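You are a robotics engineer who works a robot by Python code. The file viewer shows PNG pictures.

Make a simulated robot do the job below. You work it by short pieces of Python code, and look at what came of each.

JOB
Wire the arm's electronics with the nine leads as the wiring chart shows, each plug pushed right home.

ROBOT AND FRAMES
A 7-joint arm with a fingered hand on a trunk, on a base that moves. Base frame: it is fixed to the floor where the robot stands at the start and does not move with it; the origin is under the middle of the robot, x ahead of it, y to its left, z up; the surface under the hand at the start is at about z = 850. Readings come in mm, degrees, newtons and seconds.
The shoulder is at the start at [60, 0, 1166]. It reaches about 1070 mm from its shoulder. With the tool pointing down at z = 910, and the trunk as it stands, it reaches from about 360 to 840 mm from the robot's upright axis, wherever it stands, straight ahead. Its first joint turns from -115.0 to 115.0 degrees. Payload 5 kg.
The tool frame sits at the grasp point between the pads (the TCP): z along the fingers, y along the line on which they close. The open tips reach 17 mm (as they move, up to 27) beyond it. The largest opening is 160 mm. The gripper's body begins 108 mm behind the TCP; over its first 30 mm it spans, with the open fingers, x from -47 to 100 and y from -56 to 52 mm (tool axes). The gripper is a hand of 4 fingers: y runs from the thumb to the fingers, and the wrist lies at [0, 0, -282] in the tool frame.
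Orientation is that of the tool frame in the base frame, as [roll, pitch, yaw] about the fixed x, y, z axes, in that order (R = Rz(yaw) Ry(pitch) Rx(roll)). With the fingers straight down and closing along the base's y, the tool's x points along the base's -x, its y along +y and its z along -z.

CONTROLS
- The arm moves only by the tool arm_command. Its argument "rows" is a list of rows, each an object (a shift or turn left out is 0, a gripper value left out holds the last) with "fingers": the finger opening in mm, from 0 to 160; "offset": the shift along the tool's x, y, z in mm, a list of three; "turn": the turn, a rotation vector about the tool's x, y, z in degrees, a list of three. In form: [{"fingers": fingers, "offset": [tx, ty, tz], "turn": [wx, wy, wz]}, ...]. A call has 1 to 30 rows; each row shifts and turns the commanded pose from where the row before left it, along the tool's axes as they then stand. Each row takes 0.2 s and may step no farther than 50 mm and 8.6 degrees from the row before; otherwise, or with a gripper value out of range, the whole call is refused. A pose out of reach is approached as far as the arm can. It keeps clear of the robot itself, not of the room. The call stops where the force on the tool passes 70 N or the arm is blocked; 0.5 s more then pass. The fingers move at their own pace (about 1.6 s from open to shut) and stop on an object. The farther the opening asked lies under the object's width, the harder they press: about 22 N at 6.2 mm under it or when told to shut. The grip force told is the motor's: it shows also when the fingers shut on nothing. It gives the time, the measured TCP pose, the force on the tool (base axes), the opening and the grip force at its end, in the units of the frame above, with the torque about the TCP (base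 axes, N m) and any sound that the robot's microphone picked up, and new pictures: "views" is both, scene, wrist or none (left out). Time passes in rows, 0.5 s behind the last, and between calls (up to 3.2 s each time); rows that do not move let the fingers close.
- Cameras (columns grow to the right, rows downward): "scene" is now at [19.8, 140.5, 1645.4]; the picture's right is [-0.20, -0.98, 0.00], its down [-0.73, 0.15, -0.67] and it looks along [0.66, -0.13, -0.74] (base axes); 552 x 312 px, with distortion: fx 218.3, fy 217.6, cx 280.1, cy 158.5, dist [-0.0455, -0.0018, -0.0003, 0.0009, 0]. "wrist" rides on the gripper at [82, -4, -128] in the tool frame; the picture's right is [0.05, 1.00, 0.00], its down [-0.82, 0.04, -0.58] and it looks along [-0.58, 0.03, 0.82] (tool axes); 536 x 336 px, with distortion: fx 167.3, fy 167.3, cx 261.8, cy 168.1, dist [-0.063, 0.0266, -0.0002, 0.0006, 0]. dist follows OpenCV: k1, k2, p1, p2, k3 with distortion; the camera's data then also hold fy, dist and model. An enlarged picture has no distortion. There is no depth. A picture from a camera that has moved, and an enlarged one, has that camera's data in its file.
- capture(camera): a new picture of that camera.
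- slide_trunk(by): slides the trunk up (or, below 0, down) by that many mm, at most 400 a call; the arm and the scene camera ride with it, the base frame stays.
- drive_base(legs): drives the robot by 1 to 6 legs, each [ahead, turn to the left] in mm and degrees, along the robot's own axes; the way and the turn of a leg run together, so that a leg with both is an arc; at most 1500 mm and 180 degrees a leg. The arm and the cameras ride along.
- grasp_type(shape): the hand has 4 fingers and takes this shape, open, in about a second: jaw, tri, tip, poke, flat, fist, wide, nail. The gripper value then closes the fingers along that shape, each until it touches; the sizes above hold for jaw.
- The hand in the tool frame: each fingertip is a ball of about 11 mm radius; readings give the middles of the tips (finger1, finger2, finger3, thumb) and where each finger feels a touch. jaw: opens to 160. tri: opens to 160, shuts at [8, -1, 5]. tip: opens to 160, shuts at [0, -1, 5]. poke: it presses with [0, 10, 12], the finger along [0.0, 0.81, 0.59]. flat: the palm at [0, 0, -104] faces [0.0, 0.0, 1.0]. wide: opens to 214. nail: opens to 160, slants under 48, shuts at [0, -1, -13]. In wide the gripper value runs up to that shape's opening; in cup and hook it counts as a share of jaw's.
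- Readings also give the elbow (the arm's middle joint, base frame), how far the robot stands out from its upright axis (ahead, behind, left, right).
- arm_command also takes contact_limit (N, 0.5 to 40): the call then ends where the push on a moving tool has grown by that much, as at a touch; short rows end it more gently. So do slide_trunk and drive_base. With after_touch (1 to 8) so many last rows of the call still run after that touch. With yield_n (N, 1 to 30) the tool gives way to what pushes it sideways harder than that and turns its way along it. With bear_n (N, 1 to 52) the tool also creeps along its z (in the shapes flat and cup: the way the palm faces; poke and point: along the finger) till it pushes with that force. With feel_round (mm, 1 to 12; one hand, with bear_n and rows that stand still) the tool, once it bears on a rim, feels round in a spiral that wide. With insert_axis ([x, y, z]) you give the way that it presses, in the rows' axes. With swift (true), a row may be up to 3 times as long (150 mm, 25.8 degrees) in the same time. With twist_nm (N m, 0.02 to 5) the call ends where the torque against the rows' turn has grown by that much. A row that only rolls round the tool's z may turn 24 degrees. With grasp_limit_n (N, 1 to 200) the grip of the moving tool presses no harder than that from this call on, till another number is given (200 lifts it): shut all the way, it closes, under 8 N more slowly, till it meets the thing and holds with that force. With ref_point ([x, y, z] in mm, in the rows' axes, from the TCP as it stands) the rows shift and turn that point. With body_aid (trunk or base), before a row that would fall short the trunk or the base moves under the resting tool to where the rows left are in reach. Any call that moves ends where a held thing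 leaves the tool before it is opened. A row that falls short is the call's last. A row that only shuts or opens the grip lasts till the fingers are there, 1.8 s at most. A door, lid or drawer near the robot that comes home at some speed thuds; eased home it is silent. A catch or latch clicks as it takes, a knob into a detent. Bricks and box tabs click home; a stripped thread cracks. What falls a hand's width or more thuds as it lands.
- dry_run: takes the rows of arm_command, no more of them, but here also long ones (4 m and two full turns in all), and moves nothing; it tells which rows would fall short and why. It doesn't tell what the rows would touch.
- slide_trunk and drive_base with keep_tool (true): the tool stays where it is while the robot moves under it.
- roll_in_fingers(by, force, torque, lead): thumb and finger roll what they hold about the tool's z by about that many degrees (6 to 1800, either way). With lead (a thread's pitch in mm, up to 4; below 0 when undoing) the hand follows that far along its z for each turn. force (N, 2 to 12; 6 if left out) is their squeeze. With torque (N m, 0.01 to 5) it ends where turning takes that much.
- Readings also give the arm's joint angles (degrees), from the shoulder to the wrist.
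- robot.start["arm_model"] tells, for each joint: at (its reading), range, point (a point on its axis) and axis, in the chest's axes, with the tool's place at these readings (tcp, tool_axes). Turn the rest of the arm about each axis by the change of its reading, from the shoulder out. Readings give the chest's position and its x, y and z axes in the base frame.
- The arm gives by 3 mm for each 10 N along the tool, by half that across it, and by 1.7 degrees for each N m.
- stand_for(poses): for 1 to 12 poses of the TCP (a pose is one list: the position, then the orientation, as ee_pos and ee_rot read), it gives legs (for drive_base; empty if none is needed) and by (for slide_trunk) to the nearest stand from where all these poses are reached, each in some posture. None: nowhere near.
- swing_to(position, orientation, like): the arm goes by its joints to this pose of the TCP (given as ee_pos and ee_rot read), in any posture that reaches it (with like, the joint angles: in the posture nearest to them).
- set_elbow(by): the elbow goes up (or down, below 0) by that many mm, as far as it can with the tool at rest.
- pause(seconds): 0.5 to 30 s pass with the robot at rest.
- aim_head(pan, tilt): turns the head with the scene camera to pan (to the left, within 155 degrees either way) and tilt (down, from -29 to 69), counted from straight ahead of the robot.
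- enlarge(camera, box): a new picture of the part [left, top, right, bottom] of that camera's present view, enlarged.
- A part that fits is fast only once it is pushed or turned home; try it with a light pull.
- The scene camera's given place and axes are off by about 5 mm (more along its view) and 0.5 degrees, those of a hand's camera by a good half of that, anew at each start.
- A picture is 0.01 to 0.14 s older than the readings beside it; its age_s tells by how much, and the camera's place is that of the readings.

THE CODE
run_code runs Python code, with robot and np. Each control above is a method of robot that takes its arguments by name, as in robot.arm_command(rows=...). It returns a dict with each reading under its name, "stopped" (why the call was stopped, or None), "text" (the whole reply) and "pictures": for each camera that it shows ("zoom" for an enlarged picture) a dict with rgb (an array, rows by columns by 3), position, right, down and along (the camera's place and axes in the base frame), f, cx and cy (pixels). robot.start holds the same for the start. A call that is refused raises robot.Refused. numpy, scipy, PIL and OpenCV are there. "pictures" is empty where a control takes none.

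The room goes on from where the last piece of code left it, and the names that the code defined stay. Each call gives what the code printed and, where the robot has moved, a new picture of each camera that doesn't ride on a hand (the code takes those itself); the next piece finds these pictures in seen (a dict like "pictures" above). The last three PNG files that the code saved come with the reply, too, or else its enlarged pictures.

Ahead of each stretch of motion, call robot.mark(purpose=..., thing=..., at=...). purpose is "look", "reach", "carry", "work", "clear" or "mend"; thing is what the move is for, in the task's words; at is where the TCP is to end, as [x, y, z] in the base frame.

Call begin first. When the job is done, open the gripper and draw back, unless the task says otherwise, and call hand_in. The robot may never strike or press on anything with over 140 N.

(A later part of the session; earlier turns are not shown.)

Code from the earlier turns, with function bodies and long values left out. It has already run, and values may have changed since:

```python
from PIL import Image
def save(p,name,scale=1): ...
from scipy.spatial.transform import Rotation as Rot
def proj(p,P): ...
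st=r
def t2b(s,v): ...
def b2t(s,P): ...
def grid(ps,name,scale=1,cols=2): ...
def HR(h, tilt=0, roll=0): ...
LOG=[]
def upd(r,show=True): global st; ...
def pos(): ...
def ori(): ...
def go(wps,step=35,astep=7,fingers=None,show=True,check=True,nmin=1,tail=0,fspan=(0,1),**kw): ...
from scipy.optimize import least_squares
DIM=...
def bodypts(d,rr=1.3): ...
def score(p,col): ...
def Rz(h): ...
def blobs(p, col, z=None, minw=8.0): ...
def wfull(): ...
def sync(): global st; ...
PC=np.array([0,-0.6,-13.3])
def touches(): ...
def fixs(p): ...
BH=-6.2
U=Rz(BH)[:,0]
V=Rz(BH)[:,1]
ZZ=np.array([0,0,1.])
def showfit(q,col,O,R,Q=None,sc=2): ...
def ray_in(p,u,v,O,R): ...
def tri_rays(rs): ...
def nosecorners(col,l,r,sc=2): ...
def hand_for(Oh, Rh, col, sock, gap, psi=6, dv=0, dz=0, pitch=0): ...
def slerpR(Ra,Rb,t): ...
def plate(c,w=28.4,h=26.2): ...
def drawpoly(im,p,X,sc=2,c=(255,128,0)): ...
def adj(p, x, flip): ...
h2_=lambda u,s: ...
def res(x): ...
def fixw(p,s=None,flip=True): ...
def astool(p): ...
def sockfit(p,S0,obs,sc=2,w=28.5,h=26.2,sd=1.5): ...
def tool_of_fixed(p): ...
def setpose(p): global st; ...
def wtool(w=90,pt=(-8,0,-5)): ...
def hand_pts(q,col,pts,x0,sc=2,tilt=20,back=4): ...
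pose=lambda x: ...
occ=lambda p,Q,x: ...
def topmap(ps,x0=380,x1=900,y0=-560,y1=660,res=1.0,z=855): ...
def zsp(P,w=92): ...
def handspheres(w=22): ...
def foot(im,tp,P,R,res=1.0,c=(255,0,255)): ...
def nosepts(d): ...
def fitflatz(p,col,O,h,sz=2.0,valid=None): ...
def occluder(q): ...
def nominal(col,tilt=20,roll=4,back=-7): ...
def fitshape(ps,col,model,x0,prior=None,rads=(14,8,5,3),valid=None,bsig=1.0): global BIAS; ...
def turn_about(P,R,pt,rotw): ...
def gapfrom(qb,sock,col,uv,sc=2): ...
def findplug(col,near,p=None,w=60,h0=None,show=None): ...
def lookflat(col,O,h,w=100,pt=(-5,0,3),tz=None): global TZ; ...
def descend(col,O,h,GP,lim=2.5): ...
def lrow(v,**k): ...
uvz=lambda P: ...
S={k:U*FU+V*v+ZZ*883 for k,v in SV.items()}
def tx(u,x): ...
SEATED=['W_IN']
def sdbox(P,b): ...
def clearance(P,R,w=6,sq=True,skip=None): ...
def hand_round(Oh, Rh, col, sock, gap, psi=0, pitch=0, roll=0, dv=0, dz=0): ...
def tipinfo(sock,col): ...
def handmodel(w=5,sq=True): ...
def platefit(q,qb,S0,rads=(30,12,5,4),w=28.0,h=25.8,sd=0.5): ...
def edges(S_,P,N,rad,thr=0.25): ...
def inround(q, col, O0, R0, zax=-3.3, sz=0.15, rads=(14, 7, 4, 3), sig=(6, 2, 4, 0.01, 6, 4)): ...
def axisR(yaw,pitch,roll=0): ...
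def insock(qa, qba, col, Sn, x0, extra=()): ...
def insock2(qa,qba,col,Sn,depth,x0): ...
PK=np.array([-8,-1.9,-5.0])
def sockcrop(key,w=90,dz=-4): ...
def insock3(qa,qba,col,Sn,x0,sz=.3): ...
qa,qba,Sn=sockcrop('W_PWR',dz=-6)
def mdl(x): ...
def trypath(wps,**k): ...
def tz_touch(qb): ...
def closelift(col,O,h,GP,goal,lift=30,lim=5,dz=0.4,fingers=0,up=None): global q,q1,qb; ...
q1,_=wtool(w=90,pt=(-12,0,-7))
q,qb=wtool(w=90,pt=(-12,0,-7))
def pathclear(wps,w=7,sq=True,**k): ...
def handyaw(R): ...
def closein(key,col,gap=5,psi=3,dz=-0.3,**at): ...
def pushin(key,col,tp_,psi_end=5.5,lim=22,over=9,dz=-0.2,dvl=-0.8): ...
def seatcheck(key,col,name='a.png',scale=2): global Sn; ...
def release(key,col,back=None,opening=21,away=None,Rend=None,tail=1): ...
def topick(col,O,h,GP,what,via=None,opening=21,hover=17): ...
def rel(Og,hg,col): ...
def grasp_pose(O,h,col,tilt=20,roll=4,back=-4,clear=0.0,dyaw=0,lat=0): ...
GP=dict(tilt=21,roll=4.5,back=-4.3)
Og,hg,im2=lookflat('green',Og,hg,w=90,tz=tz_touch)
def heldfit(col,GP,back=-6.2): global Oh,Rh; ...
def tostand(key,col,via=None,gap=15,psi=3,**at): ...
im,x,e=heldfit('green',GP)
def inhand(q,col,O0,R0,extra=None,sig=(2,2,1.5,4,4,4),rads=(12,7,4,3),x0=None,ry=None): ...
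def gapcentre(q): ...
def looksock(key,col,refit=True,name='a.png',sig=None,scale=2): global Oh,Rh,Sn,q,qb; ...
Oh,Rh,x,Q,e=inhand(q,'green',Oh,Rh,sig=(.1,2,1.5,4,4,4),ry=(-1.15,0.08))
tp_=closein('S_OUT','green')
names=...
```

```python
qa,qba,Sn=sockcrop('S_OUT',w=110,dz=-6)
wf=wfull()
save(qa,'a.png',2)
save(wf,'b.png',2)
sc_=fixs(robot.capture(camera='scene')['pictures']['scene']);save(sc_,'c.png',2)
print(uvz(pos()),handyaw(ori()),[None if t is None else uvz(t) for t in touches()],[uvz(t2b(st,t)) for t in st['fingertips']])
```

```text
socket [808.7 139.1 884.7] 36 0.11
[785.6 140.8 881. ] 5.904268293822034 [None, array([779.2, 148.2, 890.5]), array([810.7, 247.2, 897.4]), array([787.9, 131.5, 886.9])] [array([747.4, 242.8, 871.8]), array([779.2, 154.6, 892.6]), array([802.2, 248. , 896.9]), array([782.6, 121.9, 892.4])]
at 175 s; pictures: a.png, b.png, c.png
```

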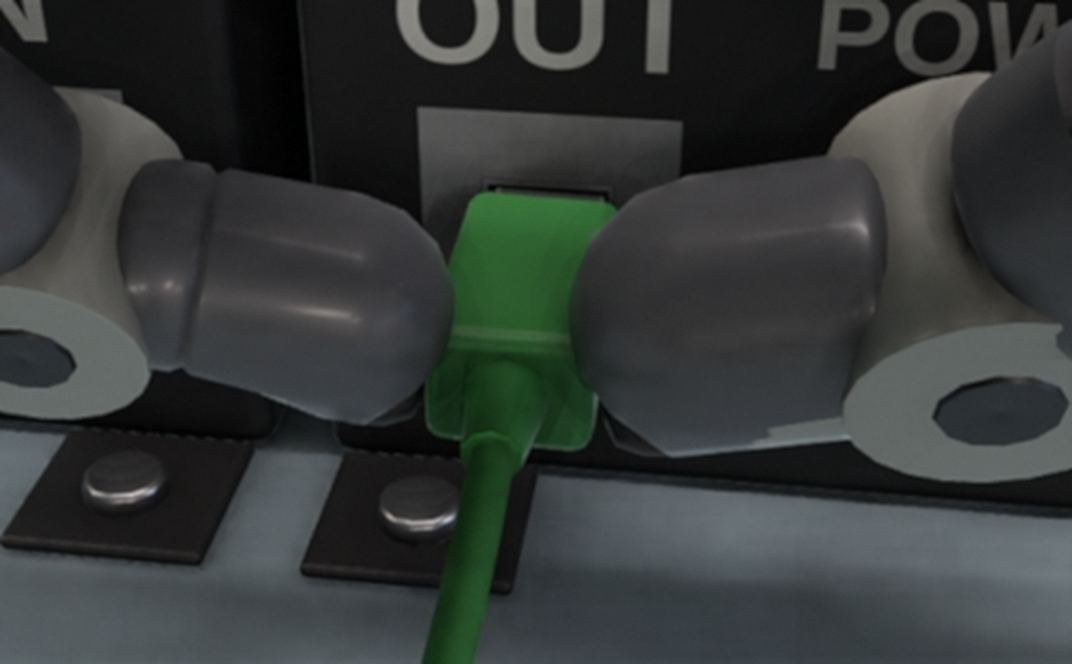

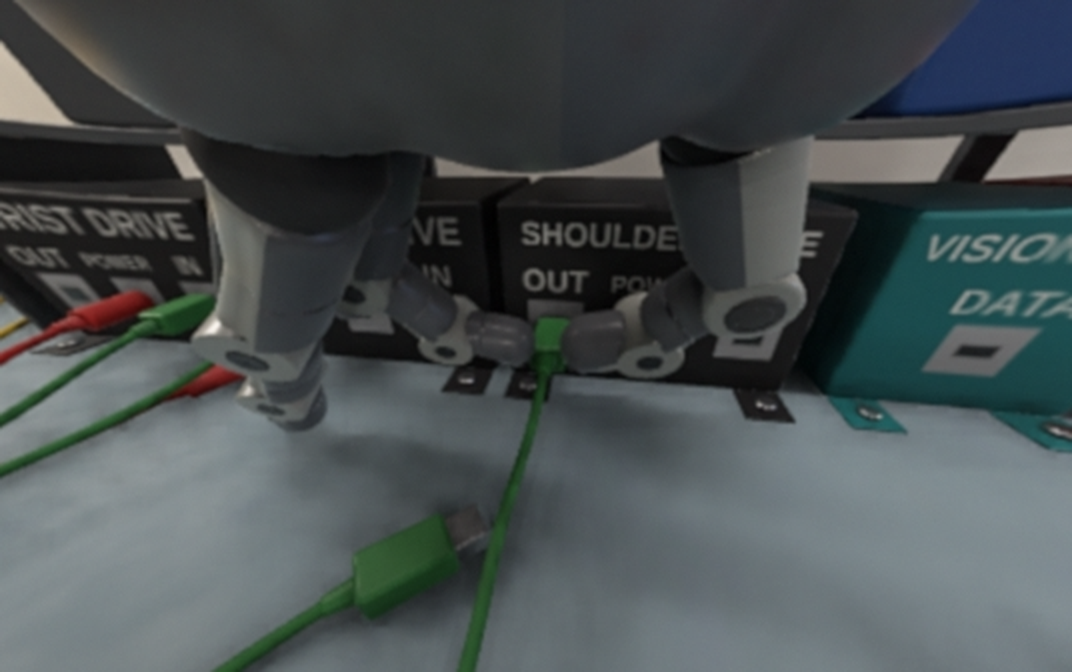

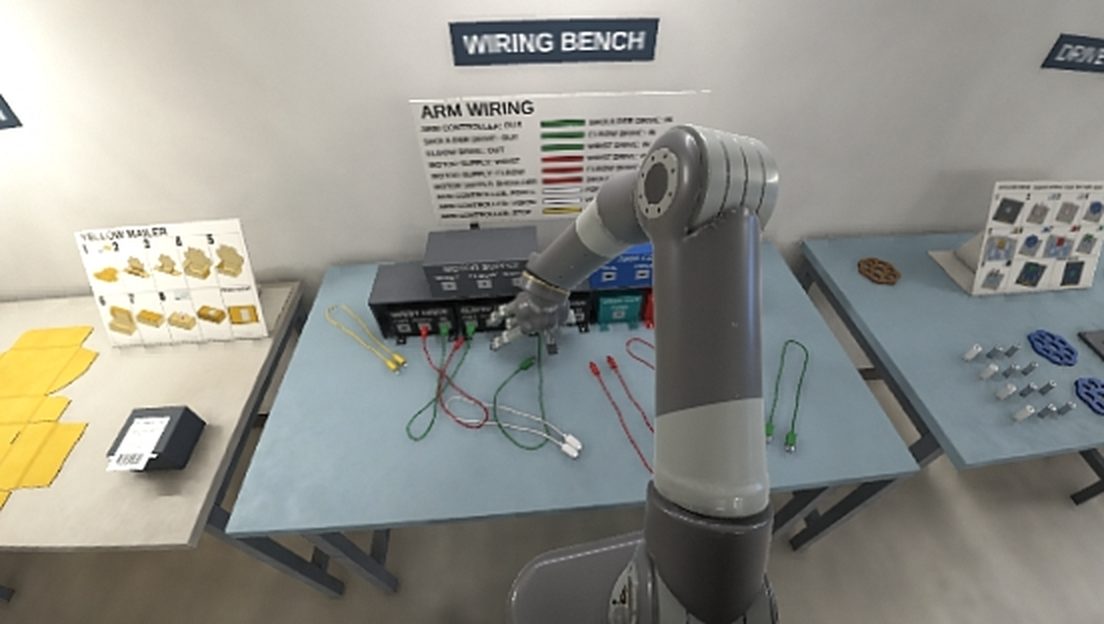

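```python
O_,R_,x,Q,e=insock2(qa,qba,'green',Sn,14.2-4.5,[0,0,0,0]);print(x.round(1),e)
rear=O_-R_[:,0]*27.5;print('rear',uvz(rear),'PK now',uvz(t2b(st,PK)))
Rp=HR(BH+4,16,2)
tgt=Sn-U*(27.5+4.5+3.0)+ZZ*0.2
Pp=tgt-Rp@PK
print(uvz(Pp),uvz(pos()),clearance(Pp,Rp,w=5),clearance(Pp+U*7,Rp,w=5))
print(st['contact_force'])
```

```text
[ 0.3  0.5  0.7 -2.3] 0.3217090172616764
rear [776.7 139.  883.9] PK now [791.  139.2 888.7]
[767.3 140.8 878. ] [785.6 140.8 881. ] {} {'F-:box': 3.8}
[-10.0, -0.6, 0.3]
at 175 s; pictures: none, as the robot has not moved
```

```python
robot.mark(purpose='mend',thing='green plug in SHOULDER OUT: fingertips behind it to push it home',at=[float(v) for v in Pp])
r=upd(robot.arm_command(rows=[lrow(-U*3),lrow(-U*3),dict(fingers=17)]))
r=go([(pos()-U*8,None),(Pp,Rp)],step=6,astep=3,tail=1,check=False)
qa,qba,Sn=sockcrop('S_OUT',w=100,dz=-6)
O_,R_,x,Q,e=insock2(qa,qba,'green',Sn,14.2-4.5,[0,0,0,0]);print(x.round(1),e)
rear=O_-R_[:,0]*27.5;print('rear',uvz(rear),'PK now',uvz(t2b(st,PK)))
Image.fromarray(showfit(qba,'green',O_,R_,Q,sc=2)).save('a.png')
```

```text
| t=176.8 ee_pos=[792.4, 56.3, 880.8] ee_rot=[178.0, 23.9, 178.3] contact_force=[-1.5, 0.5, -0.2] moment=[0.05, -0.03, 0.1] gripper_width=15.9 finger_force=0.0 fingertips=[[30.1, 105.1, 0.2], [0.0, 18.4, -12.0], [-30.4, 105.4, -0.4], [-0.4, -21.5, -12.8]] joint angles=[14.8, 40.3, 24.6, 110.3, -69.3, 18.9, -32.1]
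    {'touch': [None, None, [-38.9, 104.8, 2.4], None], "joints allow a turn about the tool's z of": [330.0, -140.0]}
| t=178.2 ee_pos=[777.6, 55.4, 877.0] ee_rot=[177.7, 16.1, 177.5] contact_force=[-0.5, -0.6, 0.2] moment=[0.0, -0.01, -0.01] gripper_width=16.6 finger_force=0.1 fingertips=[[30.6, 124.1, -14.2], [0.0, 19.8, -11.9], [-29.7, 123.5, -12.6], [0.1, -20.5, -14.7]] joint angles=[21.3, 43.8, 33.7, 106.3, -60.5, 31.8, -48.9]
    {"joints allow a turn about the tool's z of": [330.0, -130.0]}
socket [808.8 138.4 884.9] 60 0.08
[ 0.  -0.7  0.8 -0. ] 0.3319658891106523
rear [776.8 138.  884.2] PK now [775.3 138.4 885.1]
at 178 s; pictures: scene, a.png
```

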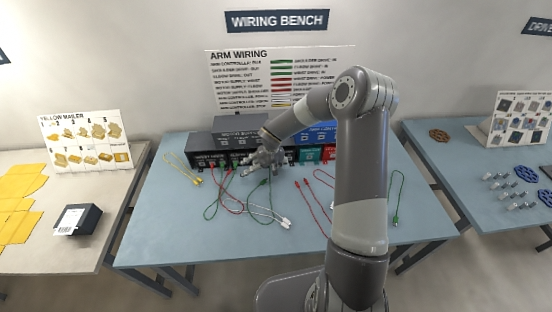

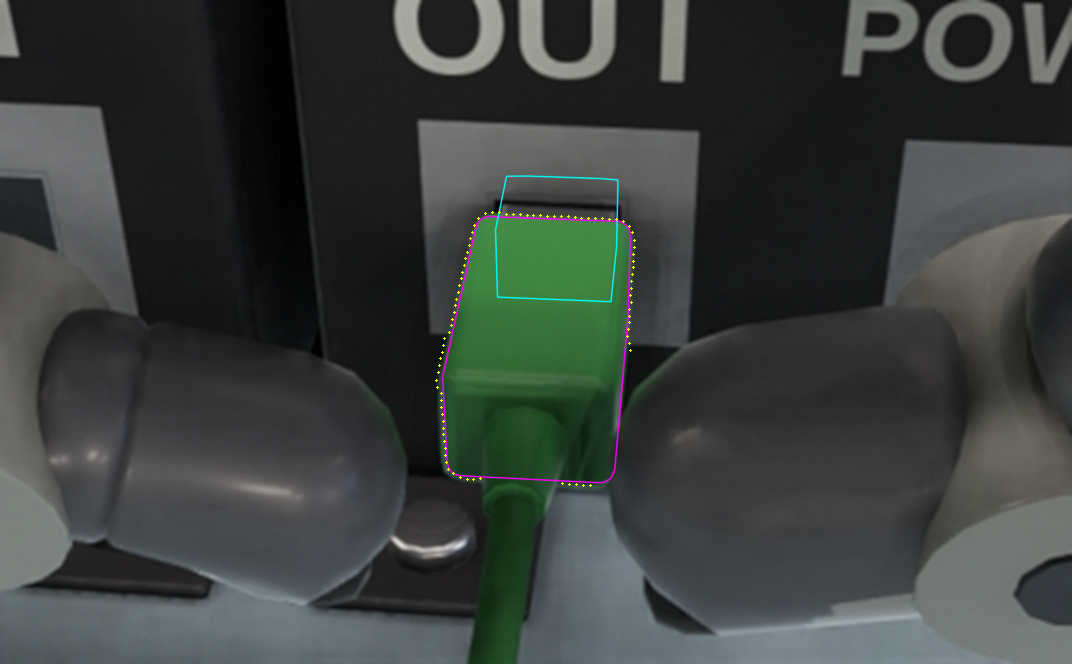

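```python
robot.mark(purpose='work',thing='green plug home into SHOULDER OUT',at=[float(v) for v in pos()+U*6])
r=upd(robot.arm_command(rows=[lrow(-U*0.8-ZZ*0.4),dict(fingers=1.5)],grasp_limit_n=8))
r=go([(pos()+U*17,None)],step=1.5,contact_limit=20,check=False)
x=seatcheck('S_OUT','green')
```

```text
| t=179.9 ee_pos=[778.2, 55.3, 875.7] ee_rot=[177.9, 16.1, 177.4] contact_force=[-0.6, 0.4, 1.2] moment=[-0.01, 0.04, 0.01] gripper_width=0.2 finger_force=4.5 fingertips=[[30.1, 114.8, -7.2], [-0.2, 9.0, -10.4], [-30.2, 117.6, -8.8], [-0.3, -13.1, -13.6]] joint angles=[21.3, 43.8, 33.6, 106.4, -60.6, 31.7, -48.8]
    {'touch': [None, [-2.6, 2.5, -7.6], None, [-1.8, -3.5, -8.0]], "joints allow a turn about the tool's z of": [330.0, -130.0]}
| t=182.8 ee_pos=[782.6, 54.3, 876.8] ee_rot=[177.9, 15.6, 176.9] contact_force=[-4.7, 0.7, 2.0] moment=[-0.02, -0.06, -0.03] gripper_width=0.2 finger_force=5.2 fingertips=[[30.1, 107.9, -1.6], [-0.5, 8.9, -12.1], [-29.9, 111.5, -4.2], [-0.3, -13.1, -13.6]] joint angles=[21.4, 44.5, 33.8, 105.2, -59.9, 33.0, -50.1]
    {'stopped': "stopped in row 12: the force on the tool changed by as much as was asked; the commanded pose now lies on the row's line, as far along as the tool got", 'touch': [None, [0.1, 0.5, -8.1], None, [-1.7, -4.9, -8.8]], "joints allow a turn about the tool's z of": [330.0, -130.0], 'stopped in row 12': "the force on the tool changed by as much as was asked; the commanded pose now lies on the row's line, as far along as the tool got"}
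socket [807.7 139.1 883.8] 58 0.09
seat: gap 2.7 yaw 2.2 pitch -0.0 dv -0.7 roll -0.7 e 0.31 52
at 183 s; pictures: scene, a.png
```

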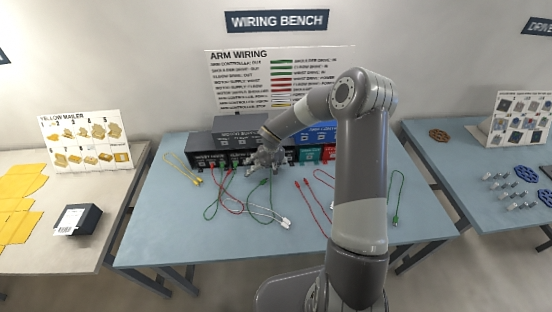

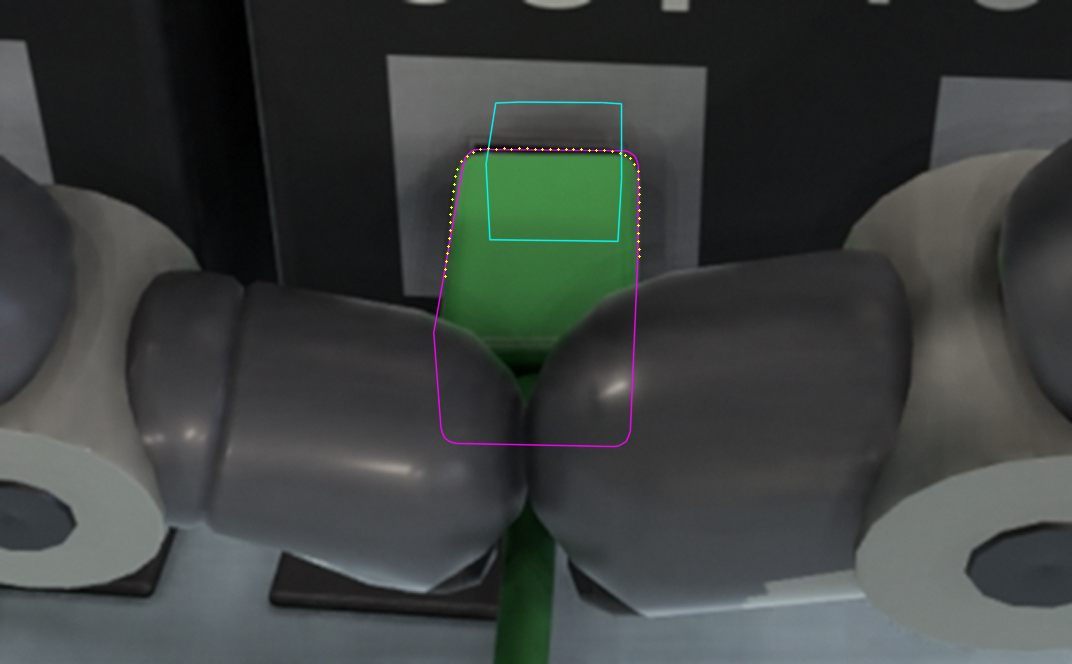

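```python
for l in LOG:
    if l.get('heard') or (l.get('contact_force') and abs(l['contact_force'][0])>3.5):
        F=np.array(l['contact_force']);print(l['t'],uvz(np.array(l['ee_pos'])),l['ee_rot'],np.round([F@U,F@V,F[2]],1),l['moment'],l['gripper_width'],l['finger_force'],l.get('heard'),(l.get('stopped') or '')[:18])
print(st['text'])
```

```text
68.6 [779.2 359.7 880. ] [175.5, 25.4, 179.5] [-9.9 -0.2  1.6] [0.03, -0.08, -0.02] 8.7 4.9 None 
70.7 [782.7 358.8 880.7] [175.6, 25.5, 179.8] [-9.4  2.3  0.9] [-0.03, -0.11, 0.06] 9.0 4.7 snap 
72.1 [782.2 358.7 880.7] [175.6, 25.5, 179.7] [-4.6  2.2  0.1] [-0.01, -0.03, 0.03] 8.7 4.7 None 
104.8 [767.1 404.9 876.3] [-173.3, 9.1, -179.0] [-17.2  -1.5   3. ] [0.36, 0.15, 0.15] 0.0 4.7 None 
107.2 [773.6 404.5 877.6] [-172.9, 9.1, -179.5] [-15.4  -0.6  -1.2] [0.11, 0.04, -0.01] 0.0 5.5 snap 
156.0 [782.2 297.9 879.4] [175.2, 21.5, 177.9] [-13.4   1.1   2.5] [0.05, -0.15, 0.21] 8.5 4.5 snap 
175.3 [785.7 140.8 880.3] [178.1, 23.8, 178.9] [-9.9 -1.7  0.3] [-0.05, -0.13, 0.42] 10.0 4.0 None 
182.8 [772.2 138.5 876.8] [177.9, 15.6, 176.9] [-4.7  0.2  2. ] [-0.02, -0.06, -0.03] 0.2 5.2 None stopped in row 12:
t: 182.8
ee_pos: [782.6, 54.3, 876.8]
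ee_rot: [177.9, 15.6, 176.9]
contact_force: [-4.7, 0.7, 2.0]
moment: [-0.02, -0.06, -0.03]
gripper_width: 0.2
finger_force: 5.2
shape: nail
fingertips: [[30.1, 107.9, -1.6], [-0.5, 8.9, -12.1], [-29.9, 111.5, -4.2], [-0.3, -13.1, -13.6]]
touch: [-, [0.1, 0.5, -8.1], -, [-1.7, -4.9, -8.8]]
joint angles: [21.4, 44.5, 33.8, 105.2, -59.9, 33.0, -50.1]
elbow: [455.5, -87.5, 1418.7]
joints allow a turn about the tool's z of: [330.0, -130.0]
trunk travel left (down, up): [-776.0, 214.0]
robot x, y, heading: [108.8, 1.5, 0.1]
stands out: [717.0, 302.0, 345.0, 345.0]
chest position: [111.7, 0.0, 1166.6]
chest axes: [[1.0, 0.0009, 0.0004], [-0.0009, 1.0, -0.0001], [-0.0004, 0.0001, 1.0]]
head pan, tilt: [-11.5, 47.7]
stopped in row 12: the force on the tool changed by as much as was asked; the commanded pose now lies on the row's line, as far along as the tool got
at 183 s; pictures: none, as the robot has not moved
```

```python
print([uvz(t2b(st,t)) for t in st['fingertips']],handyaw(ori()))
pk=t2b(st,PK);P1,R1=turn_about(pos(),ori(),pk,[0,0,-1.5])
P1=P1+V*1.5+ZZ*0.6
print(clearance(P1+U*3,R1,w=1))
r=go([(P1,R1),(P1+U*18,R1)],step=1.5,astep=0.8,contact_limit=22,check=False)
x=seatcheck('S_OUT','green')
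```

```text
[array([735. , 244.6, 873.5]), array([767.9, 146.9, 888.3]), array([791.7, 251.1, 892.5]), array([768.7, 124.8, 888.8])] 3.7044670705709826
{'F-:box': 0.3}
| t=185.8 ee_pos=[784.8, 57.1, 876.6] ee_rot=[178.0, 15.5, 175.4] contact_force=[-6.2, 1.1, 3.6] moment=[0.01, -0.09, -0.03] gripper_width=0.2 finger_force=5.3 fingertips=[[30.1, 107.9, -1.6], [-0.5, 8.9, -12.1], [-29.9, 111.5, -4.2], [-0.3, -13.1, -13.6]] joint angles=[20.3, 44.6, 33.1, 104.4, -59.6, 33.6, -48.7]
    {'stopped': "stopped in row 13: the force on the tool changed by as much as was asked; the commanded pose now lies on the row's line, as far along as the tool got", 'touch': [None, [0.3, 0.8, -7.7], None, [-3.9, -5.8, -9.9]], "joints allow a turn about the tool's z of": [320.0, -130.0], 'heard': 'snap', 'stopped in row 13': "the force on the tool changed by as much as was asked; the commanded pose now lies on the row's line, as far along as the tool got"}
socket [808.4 138.5 883.1] 56 0.08
seat: gap 1.1 yaw -0.1 pitch -0.0 dv -0.3 roll -0.9 e 0.28 50
at 186 s; pictures: scene, a.png
```

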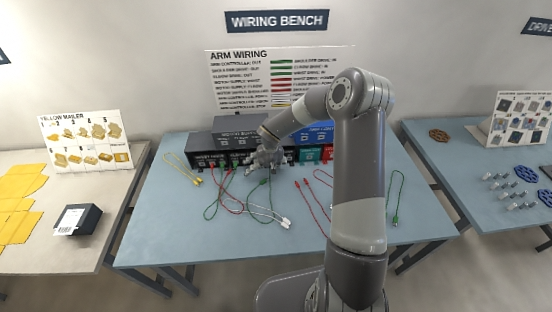

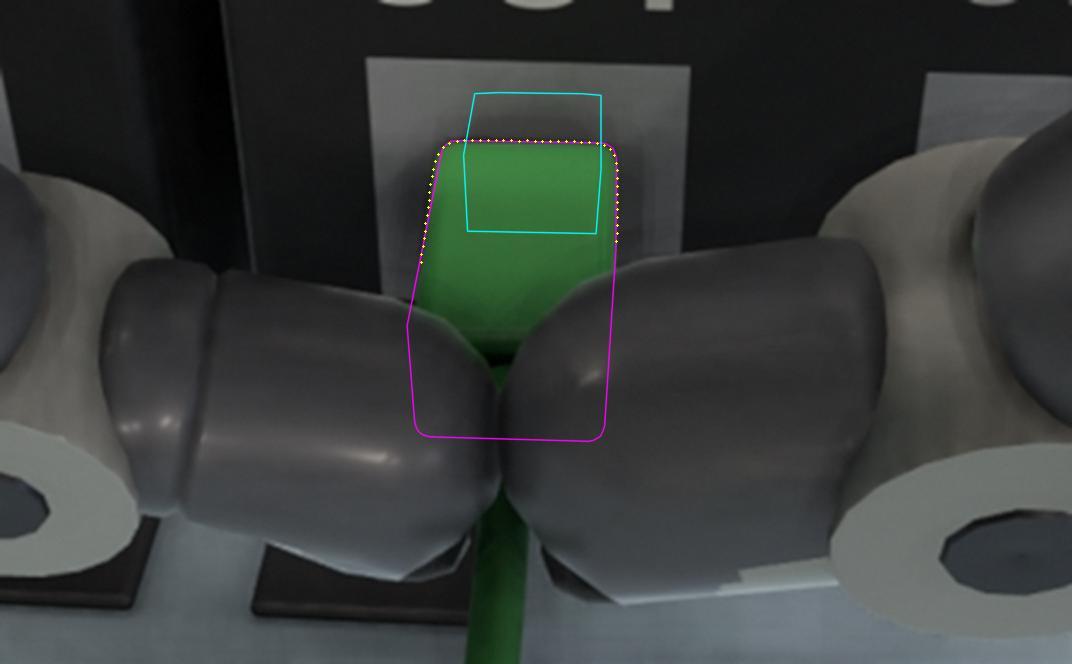

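```python
wf=wfull()
c0=np.array([700,95,856.]);u=proj(wf,c0);print(u)
qz,qzb=wtool(w=200,pt=tuple(b2t(st,c0)))
bl=blobs(qzb,'green');print(bl)
O,h,p_=findplug('green',c0,p=qzb)
sc_=fixs(robot.capture(camera='scene')['pictures']['scene'])
im,tp=topmap([sc_,wf],x0=600,x1=830,y0=-60,y1=330,res=0.4)
GP=dict(tilt=20,roll=4.5,back=-4.8)
G,RG=grasp_pose(O,h,'green',**GP);foot(im,tp,G,RG,res=0.4);print(G,clearance(G,RG,w=21,sq=False),clearance(G,RG,w=9,sq=True))
Image.fromarray(im).save('a.png');Image.fromarray(showfit(qzb,'green',O,Rz(h),sc=2)).save('b.png')
```

```text
[211.43 293.67]
[(array([716.51,  94.86]), np.float64(-57.03892091339984))]
plug [724.43  82.13 855.4 ] -58.2 0.23
[711.14 106.54 852.67] {'fin:tab': 5.5, 'thumb:tab': 1.7, 'F+:tab': 5.5, 'F+:E_OUT': 4.2, 'F-:box': -7.2} {'fin:tab': 5.0, 'thumb:tab': 2.1, 'F+:tab': -6.6, 'F-:box': 2.3}
at 186 s; pictures: a.png, b.png
```

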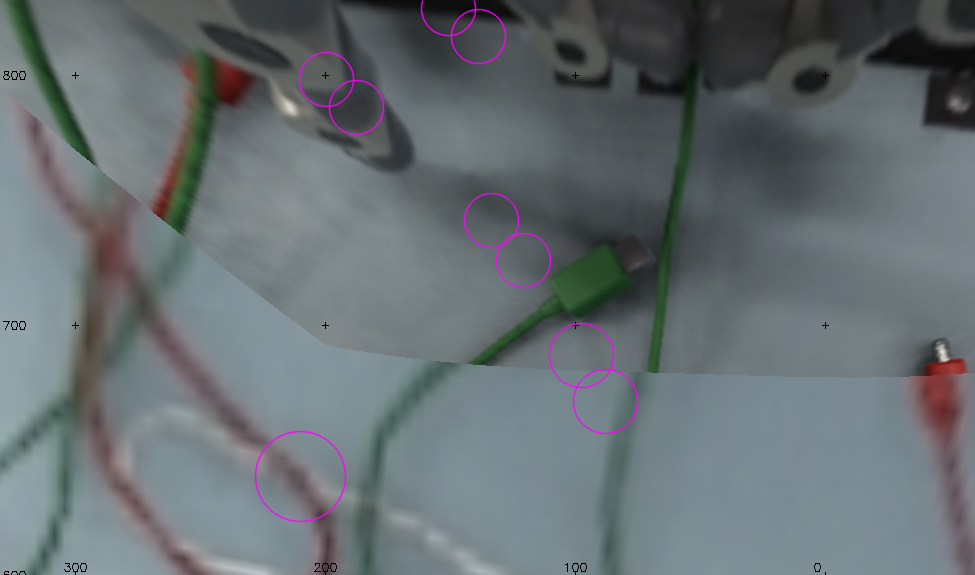

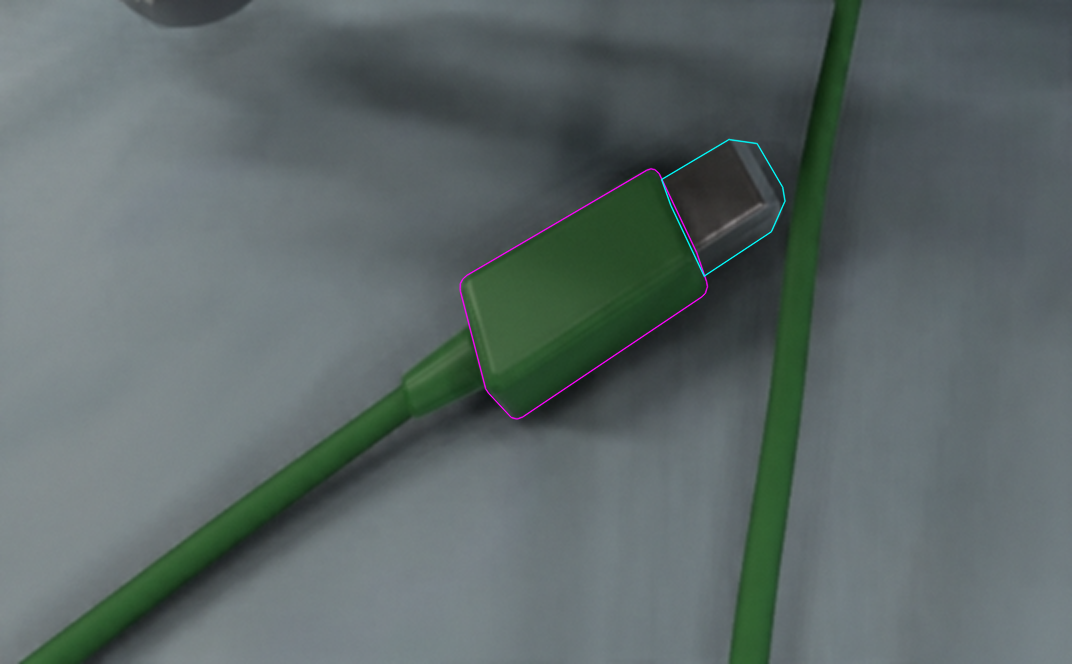

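```python
if 'S_OUT' not in SEATED: SEATED.append('S_OUT')
for dy in (0,4,6,8,10,12):
    G,RG=grasp_pose(O,h,'green',dyaw=dy,**GP);print(dy,G.round(1),clearance(G,RG,w=21,sq=False),(G+RG@np.array([0,-48,-17.5])).round(1))
for roll in(2,4.5,7):
  O0,R0=nominal('green',20,roll,-6.2)
  for psi in (2,4,6):
    P,R=hand_for(O0,R0,'green',S['E_IN'],-14.2+1,psi=0);P,R=turn_about(P,R,P+R@PC,[0,0,psi]);print(roll,psi,clearance(P,R,w=9))
# cable height of G2a
def cablepts(p,col,x0,x1):
    M=score(p,col)>0.5;vv,uu=np.nonzero(M);return uu,vv
```

```text
0 [711.1 106.5 852.7] {'fin:tab': 5.5, 'thumb:tab': 1.7, 'F+:tab': 5.5, 'F+:E_OUT': 4.2, 'F-:box': -7.2} [666.2  85.7 865.3]
4 [711.3 106.8 852.7] {'fin:tab': 5.5, 'thumb:tab': 1.7, 'F+:tab': 5.5, 'F+:E_OUT': 4.7, 'F-:box': -3.1} [668.   82.9 865.3]
6 [711.4 106.9 852.7] {'fin:tab': 5.5, 'thumb:tab': 1.7, 'F+:tab': 5.5, 'F-:box': -0.9} [668.9  81.5 865.3]
8 [711.5 107.1 852.7] {'fin:tab': 5.5, 'thumb:tab': 1.7, 'F+:tab': 5.5, 'F-:box': 1.5} [669.9  80.2 865.3]
10 [711.6 107.2 852.7] {'fin:tab': 5.5, 'thumb:tab': 1.7, 'F+:tab': 5.5, 'F-:box': 3.9} [671.   78.9 865.3]
12 [711.7 107.4 852.7] {'fin:tab': 5.5, 'thumb:tab': 1.7, 'F+:tab': 5.5} [672.1  77.7 865.3]
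2 2 {'thumb:S_OUT': 2.5, 'F-:box': -3.0, 'F-:E_OUT': -0.8}
2 4 {'thumb:S_OUT': 1.8, 'F-:box': 0.8, 'F-:E_OUT': -0.3}
2 6 {'thumb:S_OUT': 1.3, 'F-:box': 4.7, 'F-:E_OUT': 0.2}
4.5 2 {'thumb:S_OUT': 2.2, 'F-:box': -3.0, 'F-:E_OUT': 4.2}
4.5 4 {'thumb:S_OUT': 1.4, 'F-:box': 0.8, 'F-:E_OUT': 4.5}
4.5 6 {'thumb:S_OUT': 0.5, 'F-:box': 4.7, 'F-:E_OUT': 4.9}
7 2 {'thumb:S_OUT': 1.7, 'F-:box': -3.0}
7 4 {'thumb:S_OUT': 0.6, 'F-:box': 0.8}
7 6 {'thumb:S_OUT': -0.3, 'F-:box': 4.6}
at 186 s; pictures: none, as the robot has not moved
```

```python
GP=dict(tilt=20,roll=4.5,back=-4.8,dyaw=8)
G,RG=grasp_pose(O,h,'green',clear=17,**GP);Gh=G-V*5-U*2
robot.mark(purpose='clear',thing='green plug seated in SHOULDER OUT',at=[float(v) for v in pos()-U*25+ZZ*20])
r=go([(pos()-U*6.5,None)],step=3.5,check=False,show=False);print('pull %.1f N'%np.dot(r['contact_force'],U),r.get('heard'))
upd(robot.arm_command(rows=[dict(fingers=21)]),False)
p0=pos();R0=ori()
wps=[(p0-U*14+ZZ*16,R0),(p0*0.5+Gh*0.5-U*5+ZZ*26,slerpR(R0,RG,0.45)),(Gh+ZZ*14,RG),(Gh,RG)]
print(pathclear(wps,w=21,sq=False,step=25,astep=7));trypath(wps,step=25,astep=7)
robot.mark(purpose='reach',thing='second green plug of the SHOULDER OUT lead',at=[float(v) for v in G-ZZ*17])
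r=go(wps,step=25,astep=7,tail=3)
O,h,im=lookflat('green',O,h,w=110);Image.fromarray(im).resize((1072,672)).save('a.png');save(wfull(),'b.png',2)
```

```text
pull 1.1 N None
{'F-:box': 3.5, 'F+:E_OUT': 3.6}
rows 10 end q [ -8.  37.  13. 114. -66.  35.  21.] err 0.0 min clear 3.5 every row is in reach
| t=190.8 ee_pos=[708.9, 102.8, 870.5] ee_rot=[174.8, 19.8, 128.4] contact_force=[-1.4, 0.3, 1.0] moment=[0.17, -0.24, 0.19] gripper_width=21.4 finger_force=0.0 fingertips=[[30.8, 124.4, -14.4], [0.5, 21.5, -11.8], [-29.6, 124.3, -15.0], [0.4, -22.7, -13.9]] joint angles=[-7.5, 36.6, 13.8, 114.6, -66.5, 34.2, 21.0]
    {'mean force': [-2.01, 0.9, 2.22], 'touch': [None, None, [-36.9, 137.2, -11.9], None], "joints allow a turn about the tool's z of": [260.0, -190.0]}
plug [723.61  83.42 855.4 ] -58.5 e 0.25 bias -0.0 back,lat,nailh [ 1.2 -3.9 17.7]
at 191 s; pictures: scene, a.png, b.png
```

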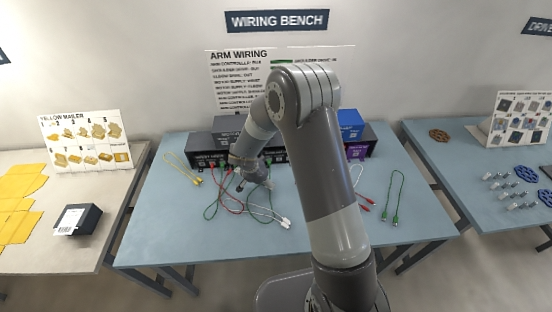

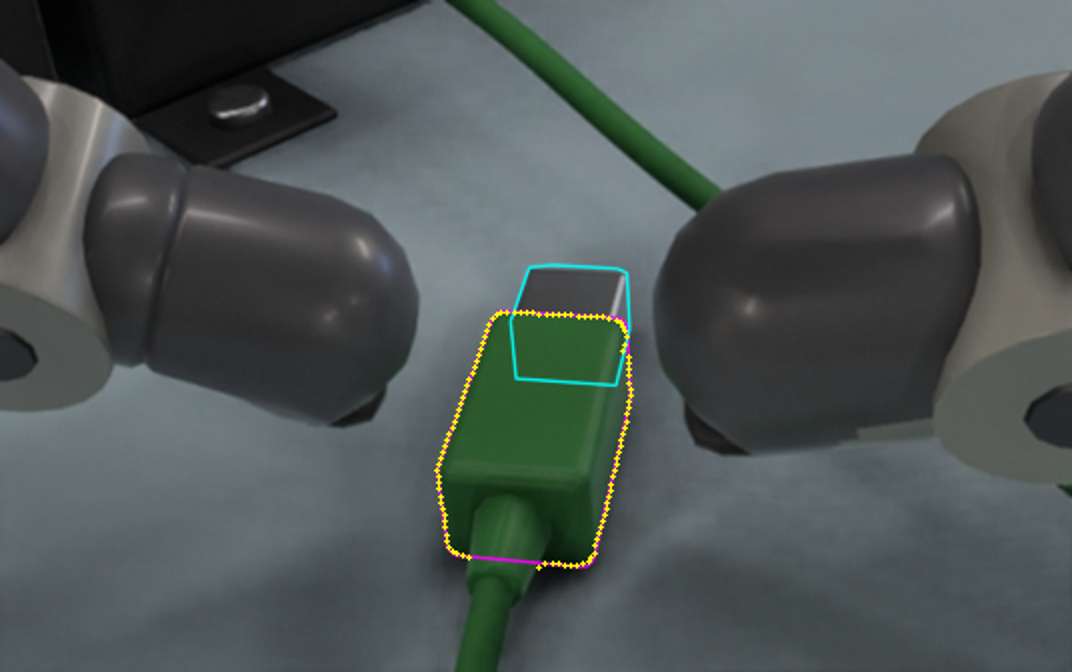

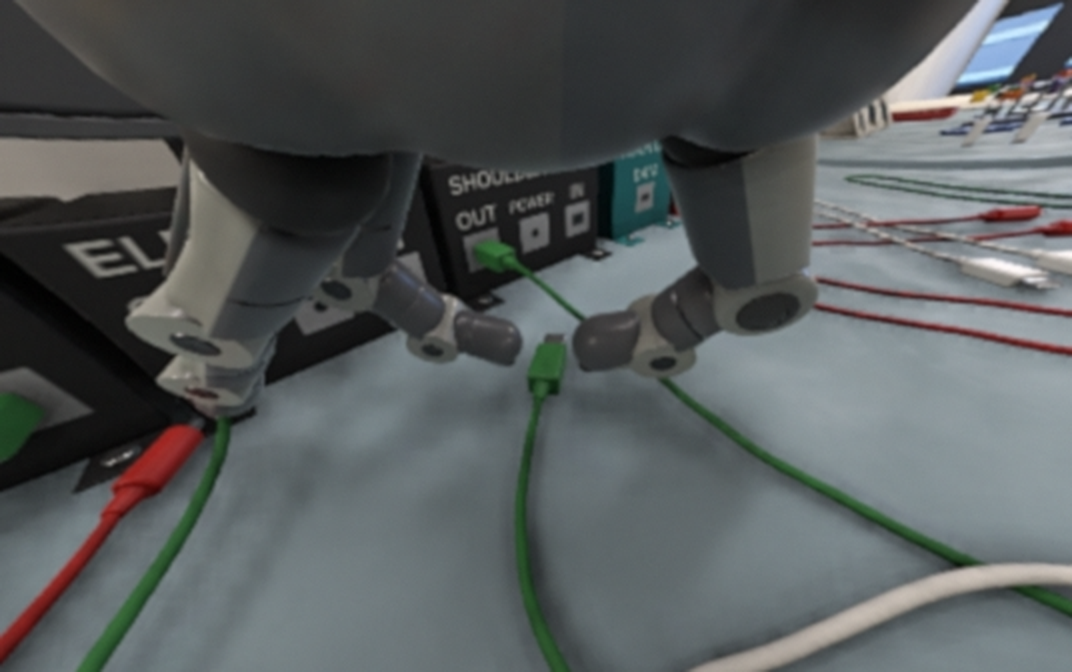

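```python
print([None if t is None else uvz(t) for t in touches()])
for dy in (8,11,13,15):
    GP['dyaw']=dy;G,RG=grasp_pose(O,h,'green',**GP);print(dy,uvz(G+RG@np.array([-36.9,137.2,-11.9])),uvz(G+RG@np.array([30,124,-14.5])),uvz(G+RG@np.array([30,137,-12])),(G+RG@np.array([0,-48,-17.5])).round(1))
wf=wfull();im,tp=topmap([wf],x0=600,x1=830,y0=-60,y1=330,res=0.4,z=852);foot(im,tp,G,RG,res=0.4);Image.fromarray(im).save('a.png')
```

```text
[None, None, array([810.6, 254. , 906.2]), None]
8 [811.  259.8 887.2] [757.3 296.1 865.8] [767.1 304.9 864.4] [669.1  81.8 865.3]
11 [807.  266.  887.2] [751.5 299.4 865.8] [760.8 308.7 864.4] [670.7  79.8 865.3]
13 [804.2 270.1 887.2] [747.5 301.5 865.8] [756.5 311.1 864.4] [671.8  78.6 865.3]
15 [801.2 274.  887.2] [743.5 303.4 865.8] [752.1 313.3 864.4] [673.   77.4 865.3]
at 191 s; pictures: a.png
```

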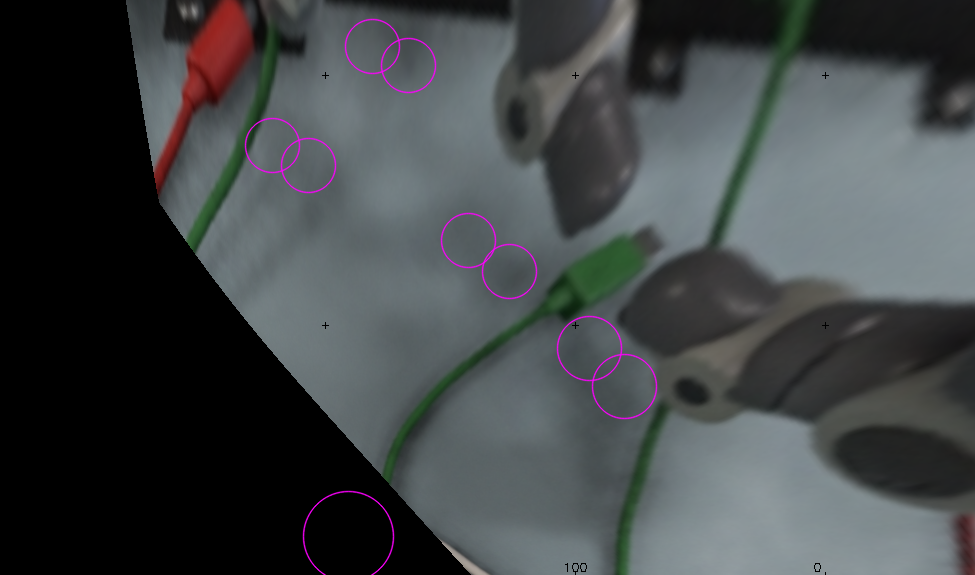

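```python
GP['dyaw']=11.5
descend('green',O,h,GP,lim=2.5)
O,h,im=lookflat('green',O,h,w=100,tz=tz_touch);Image.fromarray(im).resize((1072,672)).save('a.png')
```

```text
| t=193.5 ee_pos=[711.8, 109.5, 852.2] ee_rot=[174.7, 19.5, 130.6] contact_force=[0.3, -1.7, 4.6] moment=[0.5, -0.29, -0.03] gripper_width=21.3 finger_force=0.0 fingertips=[[29.9, 121.4, -12.3], [0.5, 21.5, -11.8], [-29.9, 125.1, -14.8], [0.4, -22.7, -13.9]] joint angles=[-8.8, 38.9, 12.7, 114.2, -68.5, 31.9, 22.9]
    {'touch': [None, None, None, [7.9, -25.4, -2.0]], "joints allow a turn about the tool's z of": [270.0, -190.0]}
[None, None, None, array([687.7,  98.5, 849.2])]
plug [725.4   82.68 854.75] -58.3 e 0.21 bias 0.4 back,lat,nailh [-5.9  0.  -0.5]
at 194 s; pictures: scene, a.png
```

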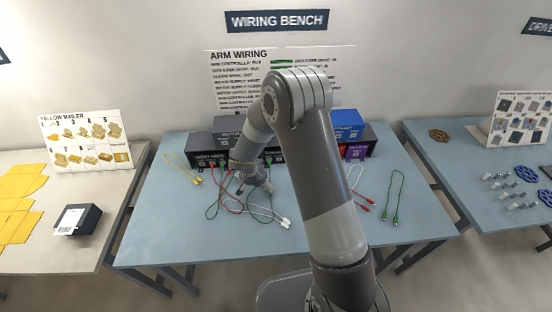

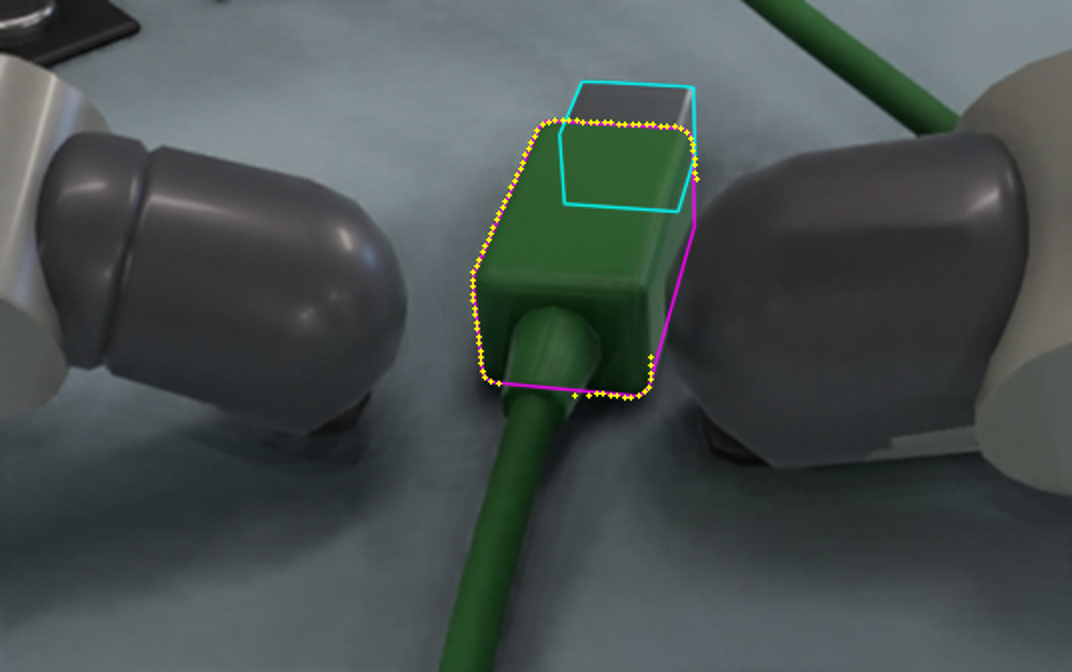

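```python
closelift('green',O,h,GP,'E_IN',lift=30,lim=5)
im,x,e=heldfit('green',GP)
grid([q1,im],'a.png',1,2);save(wfull(),'b.png',2)
```

```text
| t=195.2 ee_pos=[711.4, 108.8, 852.8] ee_rot=[174.8, 19.6, 130.8] contact_force=[-0.1, 0.4, 4.6] moment=[0.46, -0.28, 0.05] gripper_width=8.4 finger_force=5.3 fingertips=[[29.9, 116.5, -8.2], [-0.2, 14.2, -10.9], [-30.1, 108.8, -3.6], [0.3, -17.9, -13.7]] joint angles=[-8.7, 38.9, 12.7, 114.1, -68.5, 31.9, 22.6]
    {'mean force': [-0.39, -0.35, 3.97], 'touch': [[34.0, 115.8, 0.7], [-4.5, 7.1, -3.5], None, [-6.5, -9.0, -2.6]], "joints allow a turn about the tool's z of": [270.0, -190.0]}
| t=197.1 ee_pos=[712.4, 108.8, 880.3] ee_rot=[175.9, 19.8, 131.3] contact_force=[0.1, 0.5, -0.2] moment=[-0.02, -0.01, 0.06] gripper_width=7.9 finger_force=2.9 fingertips=[[30.4, 110.7, -2.5], [0.1, 14.1, -11.9], [-30.1, 107.0, -1.8], [0.3, -17.9, -13.7]] joint angles=[-7.1, 35.9, 15.1, 113.9, -64.8, 36.2, 15.9]
    {'touch': [None, [-4.0, 6.8, -2.4], None, [-7.1, -10.5, -3.1]], "joints allow a turn about the tool's z of": [270.0, -190.0]}
held [-27.75  -3.33   8.99] [-0.  -0.8 -2.   2.4  5.5  0.8] 0.41 -0.2 49
at 197 s; pictures: scene, a.png, b.png
```

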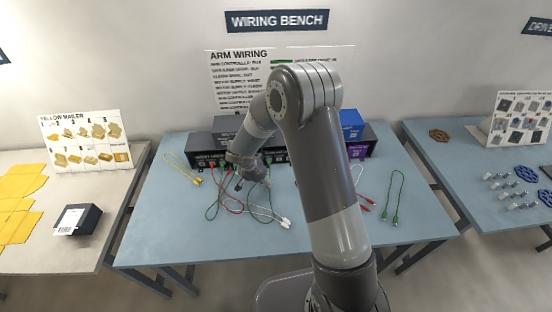

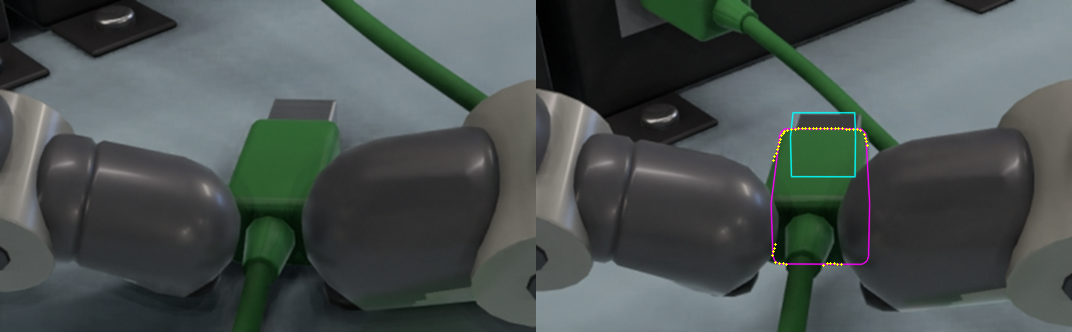

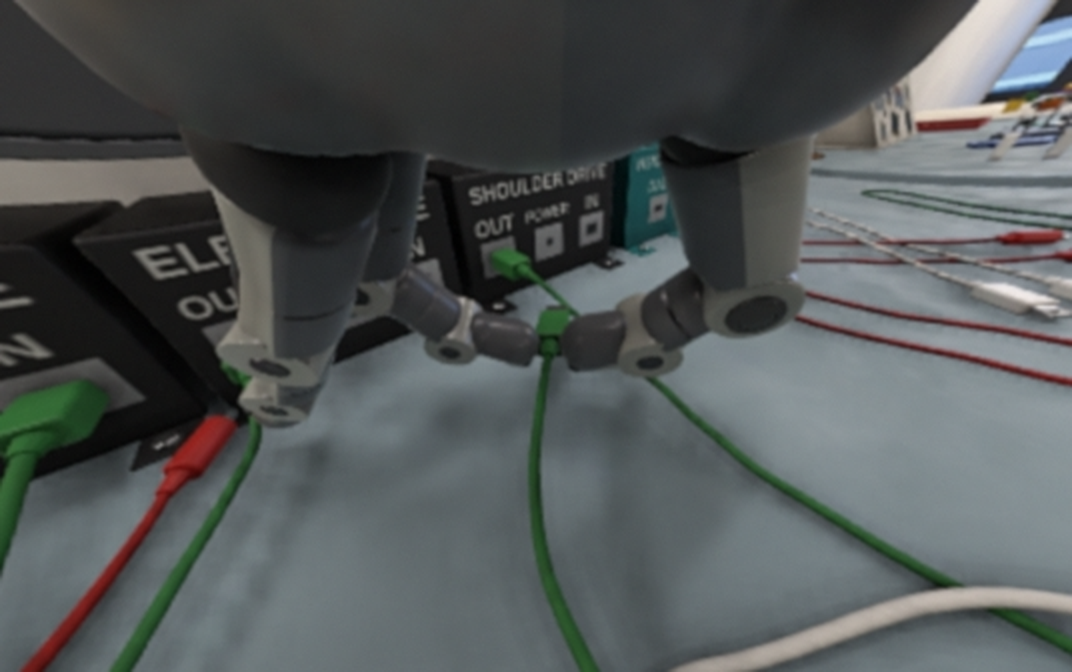

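```python
q,qb=wtool(w=60,pt=(-18,-2,0))
O0,R0=nominal('green',20,4.5,-6.2)
Oh,Rh,x,Q,e=inhand(q,'green',O0,R0@Rz(-4),sig=(.1,2,1.5,4,6,6),rads=(20,10,5,3));print(Oh,x.round(1),e,BIAS,(Oh-Rh[:,0]*27.5))
Image.fromarray(showfit(q,'green',Oh,Rh,Q,sc=2)).save('a.png');save(q,'b.png',2)
```

```text
[-27.68  -3.87   8.91] [-0.  -1.4 -1.9  0.   5.8  0.3] 0.15164566802899998 -0.07173059174985012 [-2.92 -1.91 -2.89]
at 197 s; pictures: a.png, b.png
```

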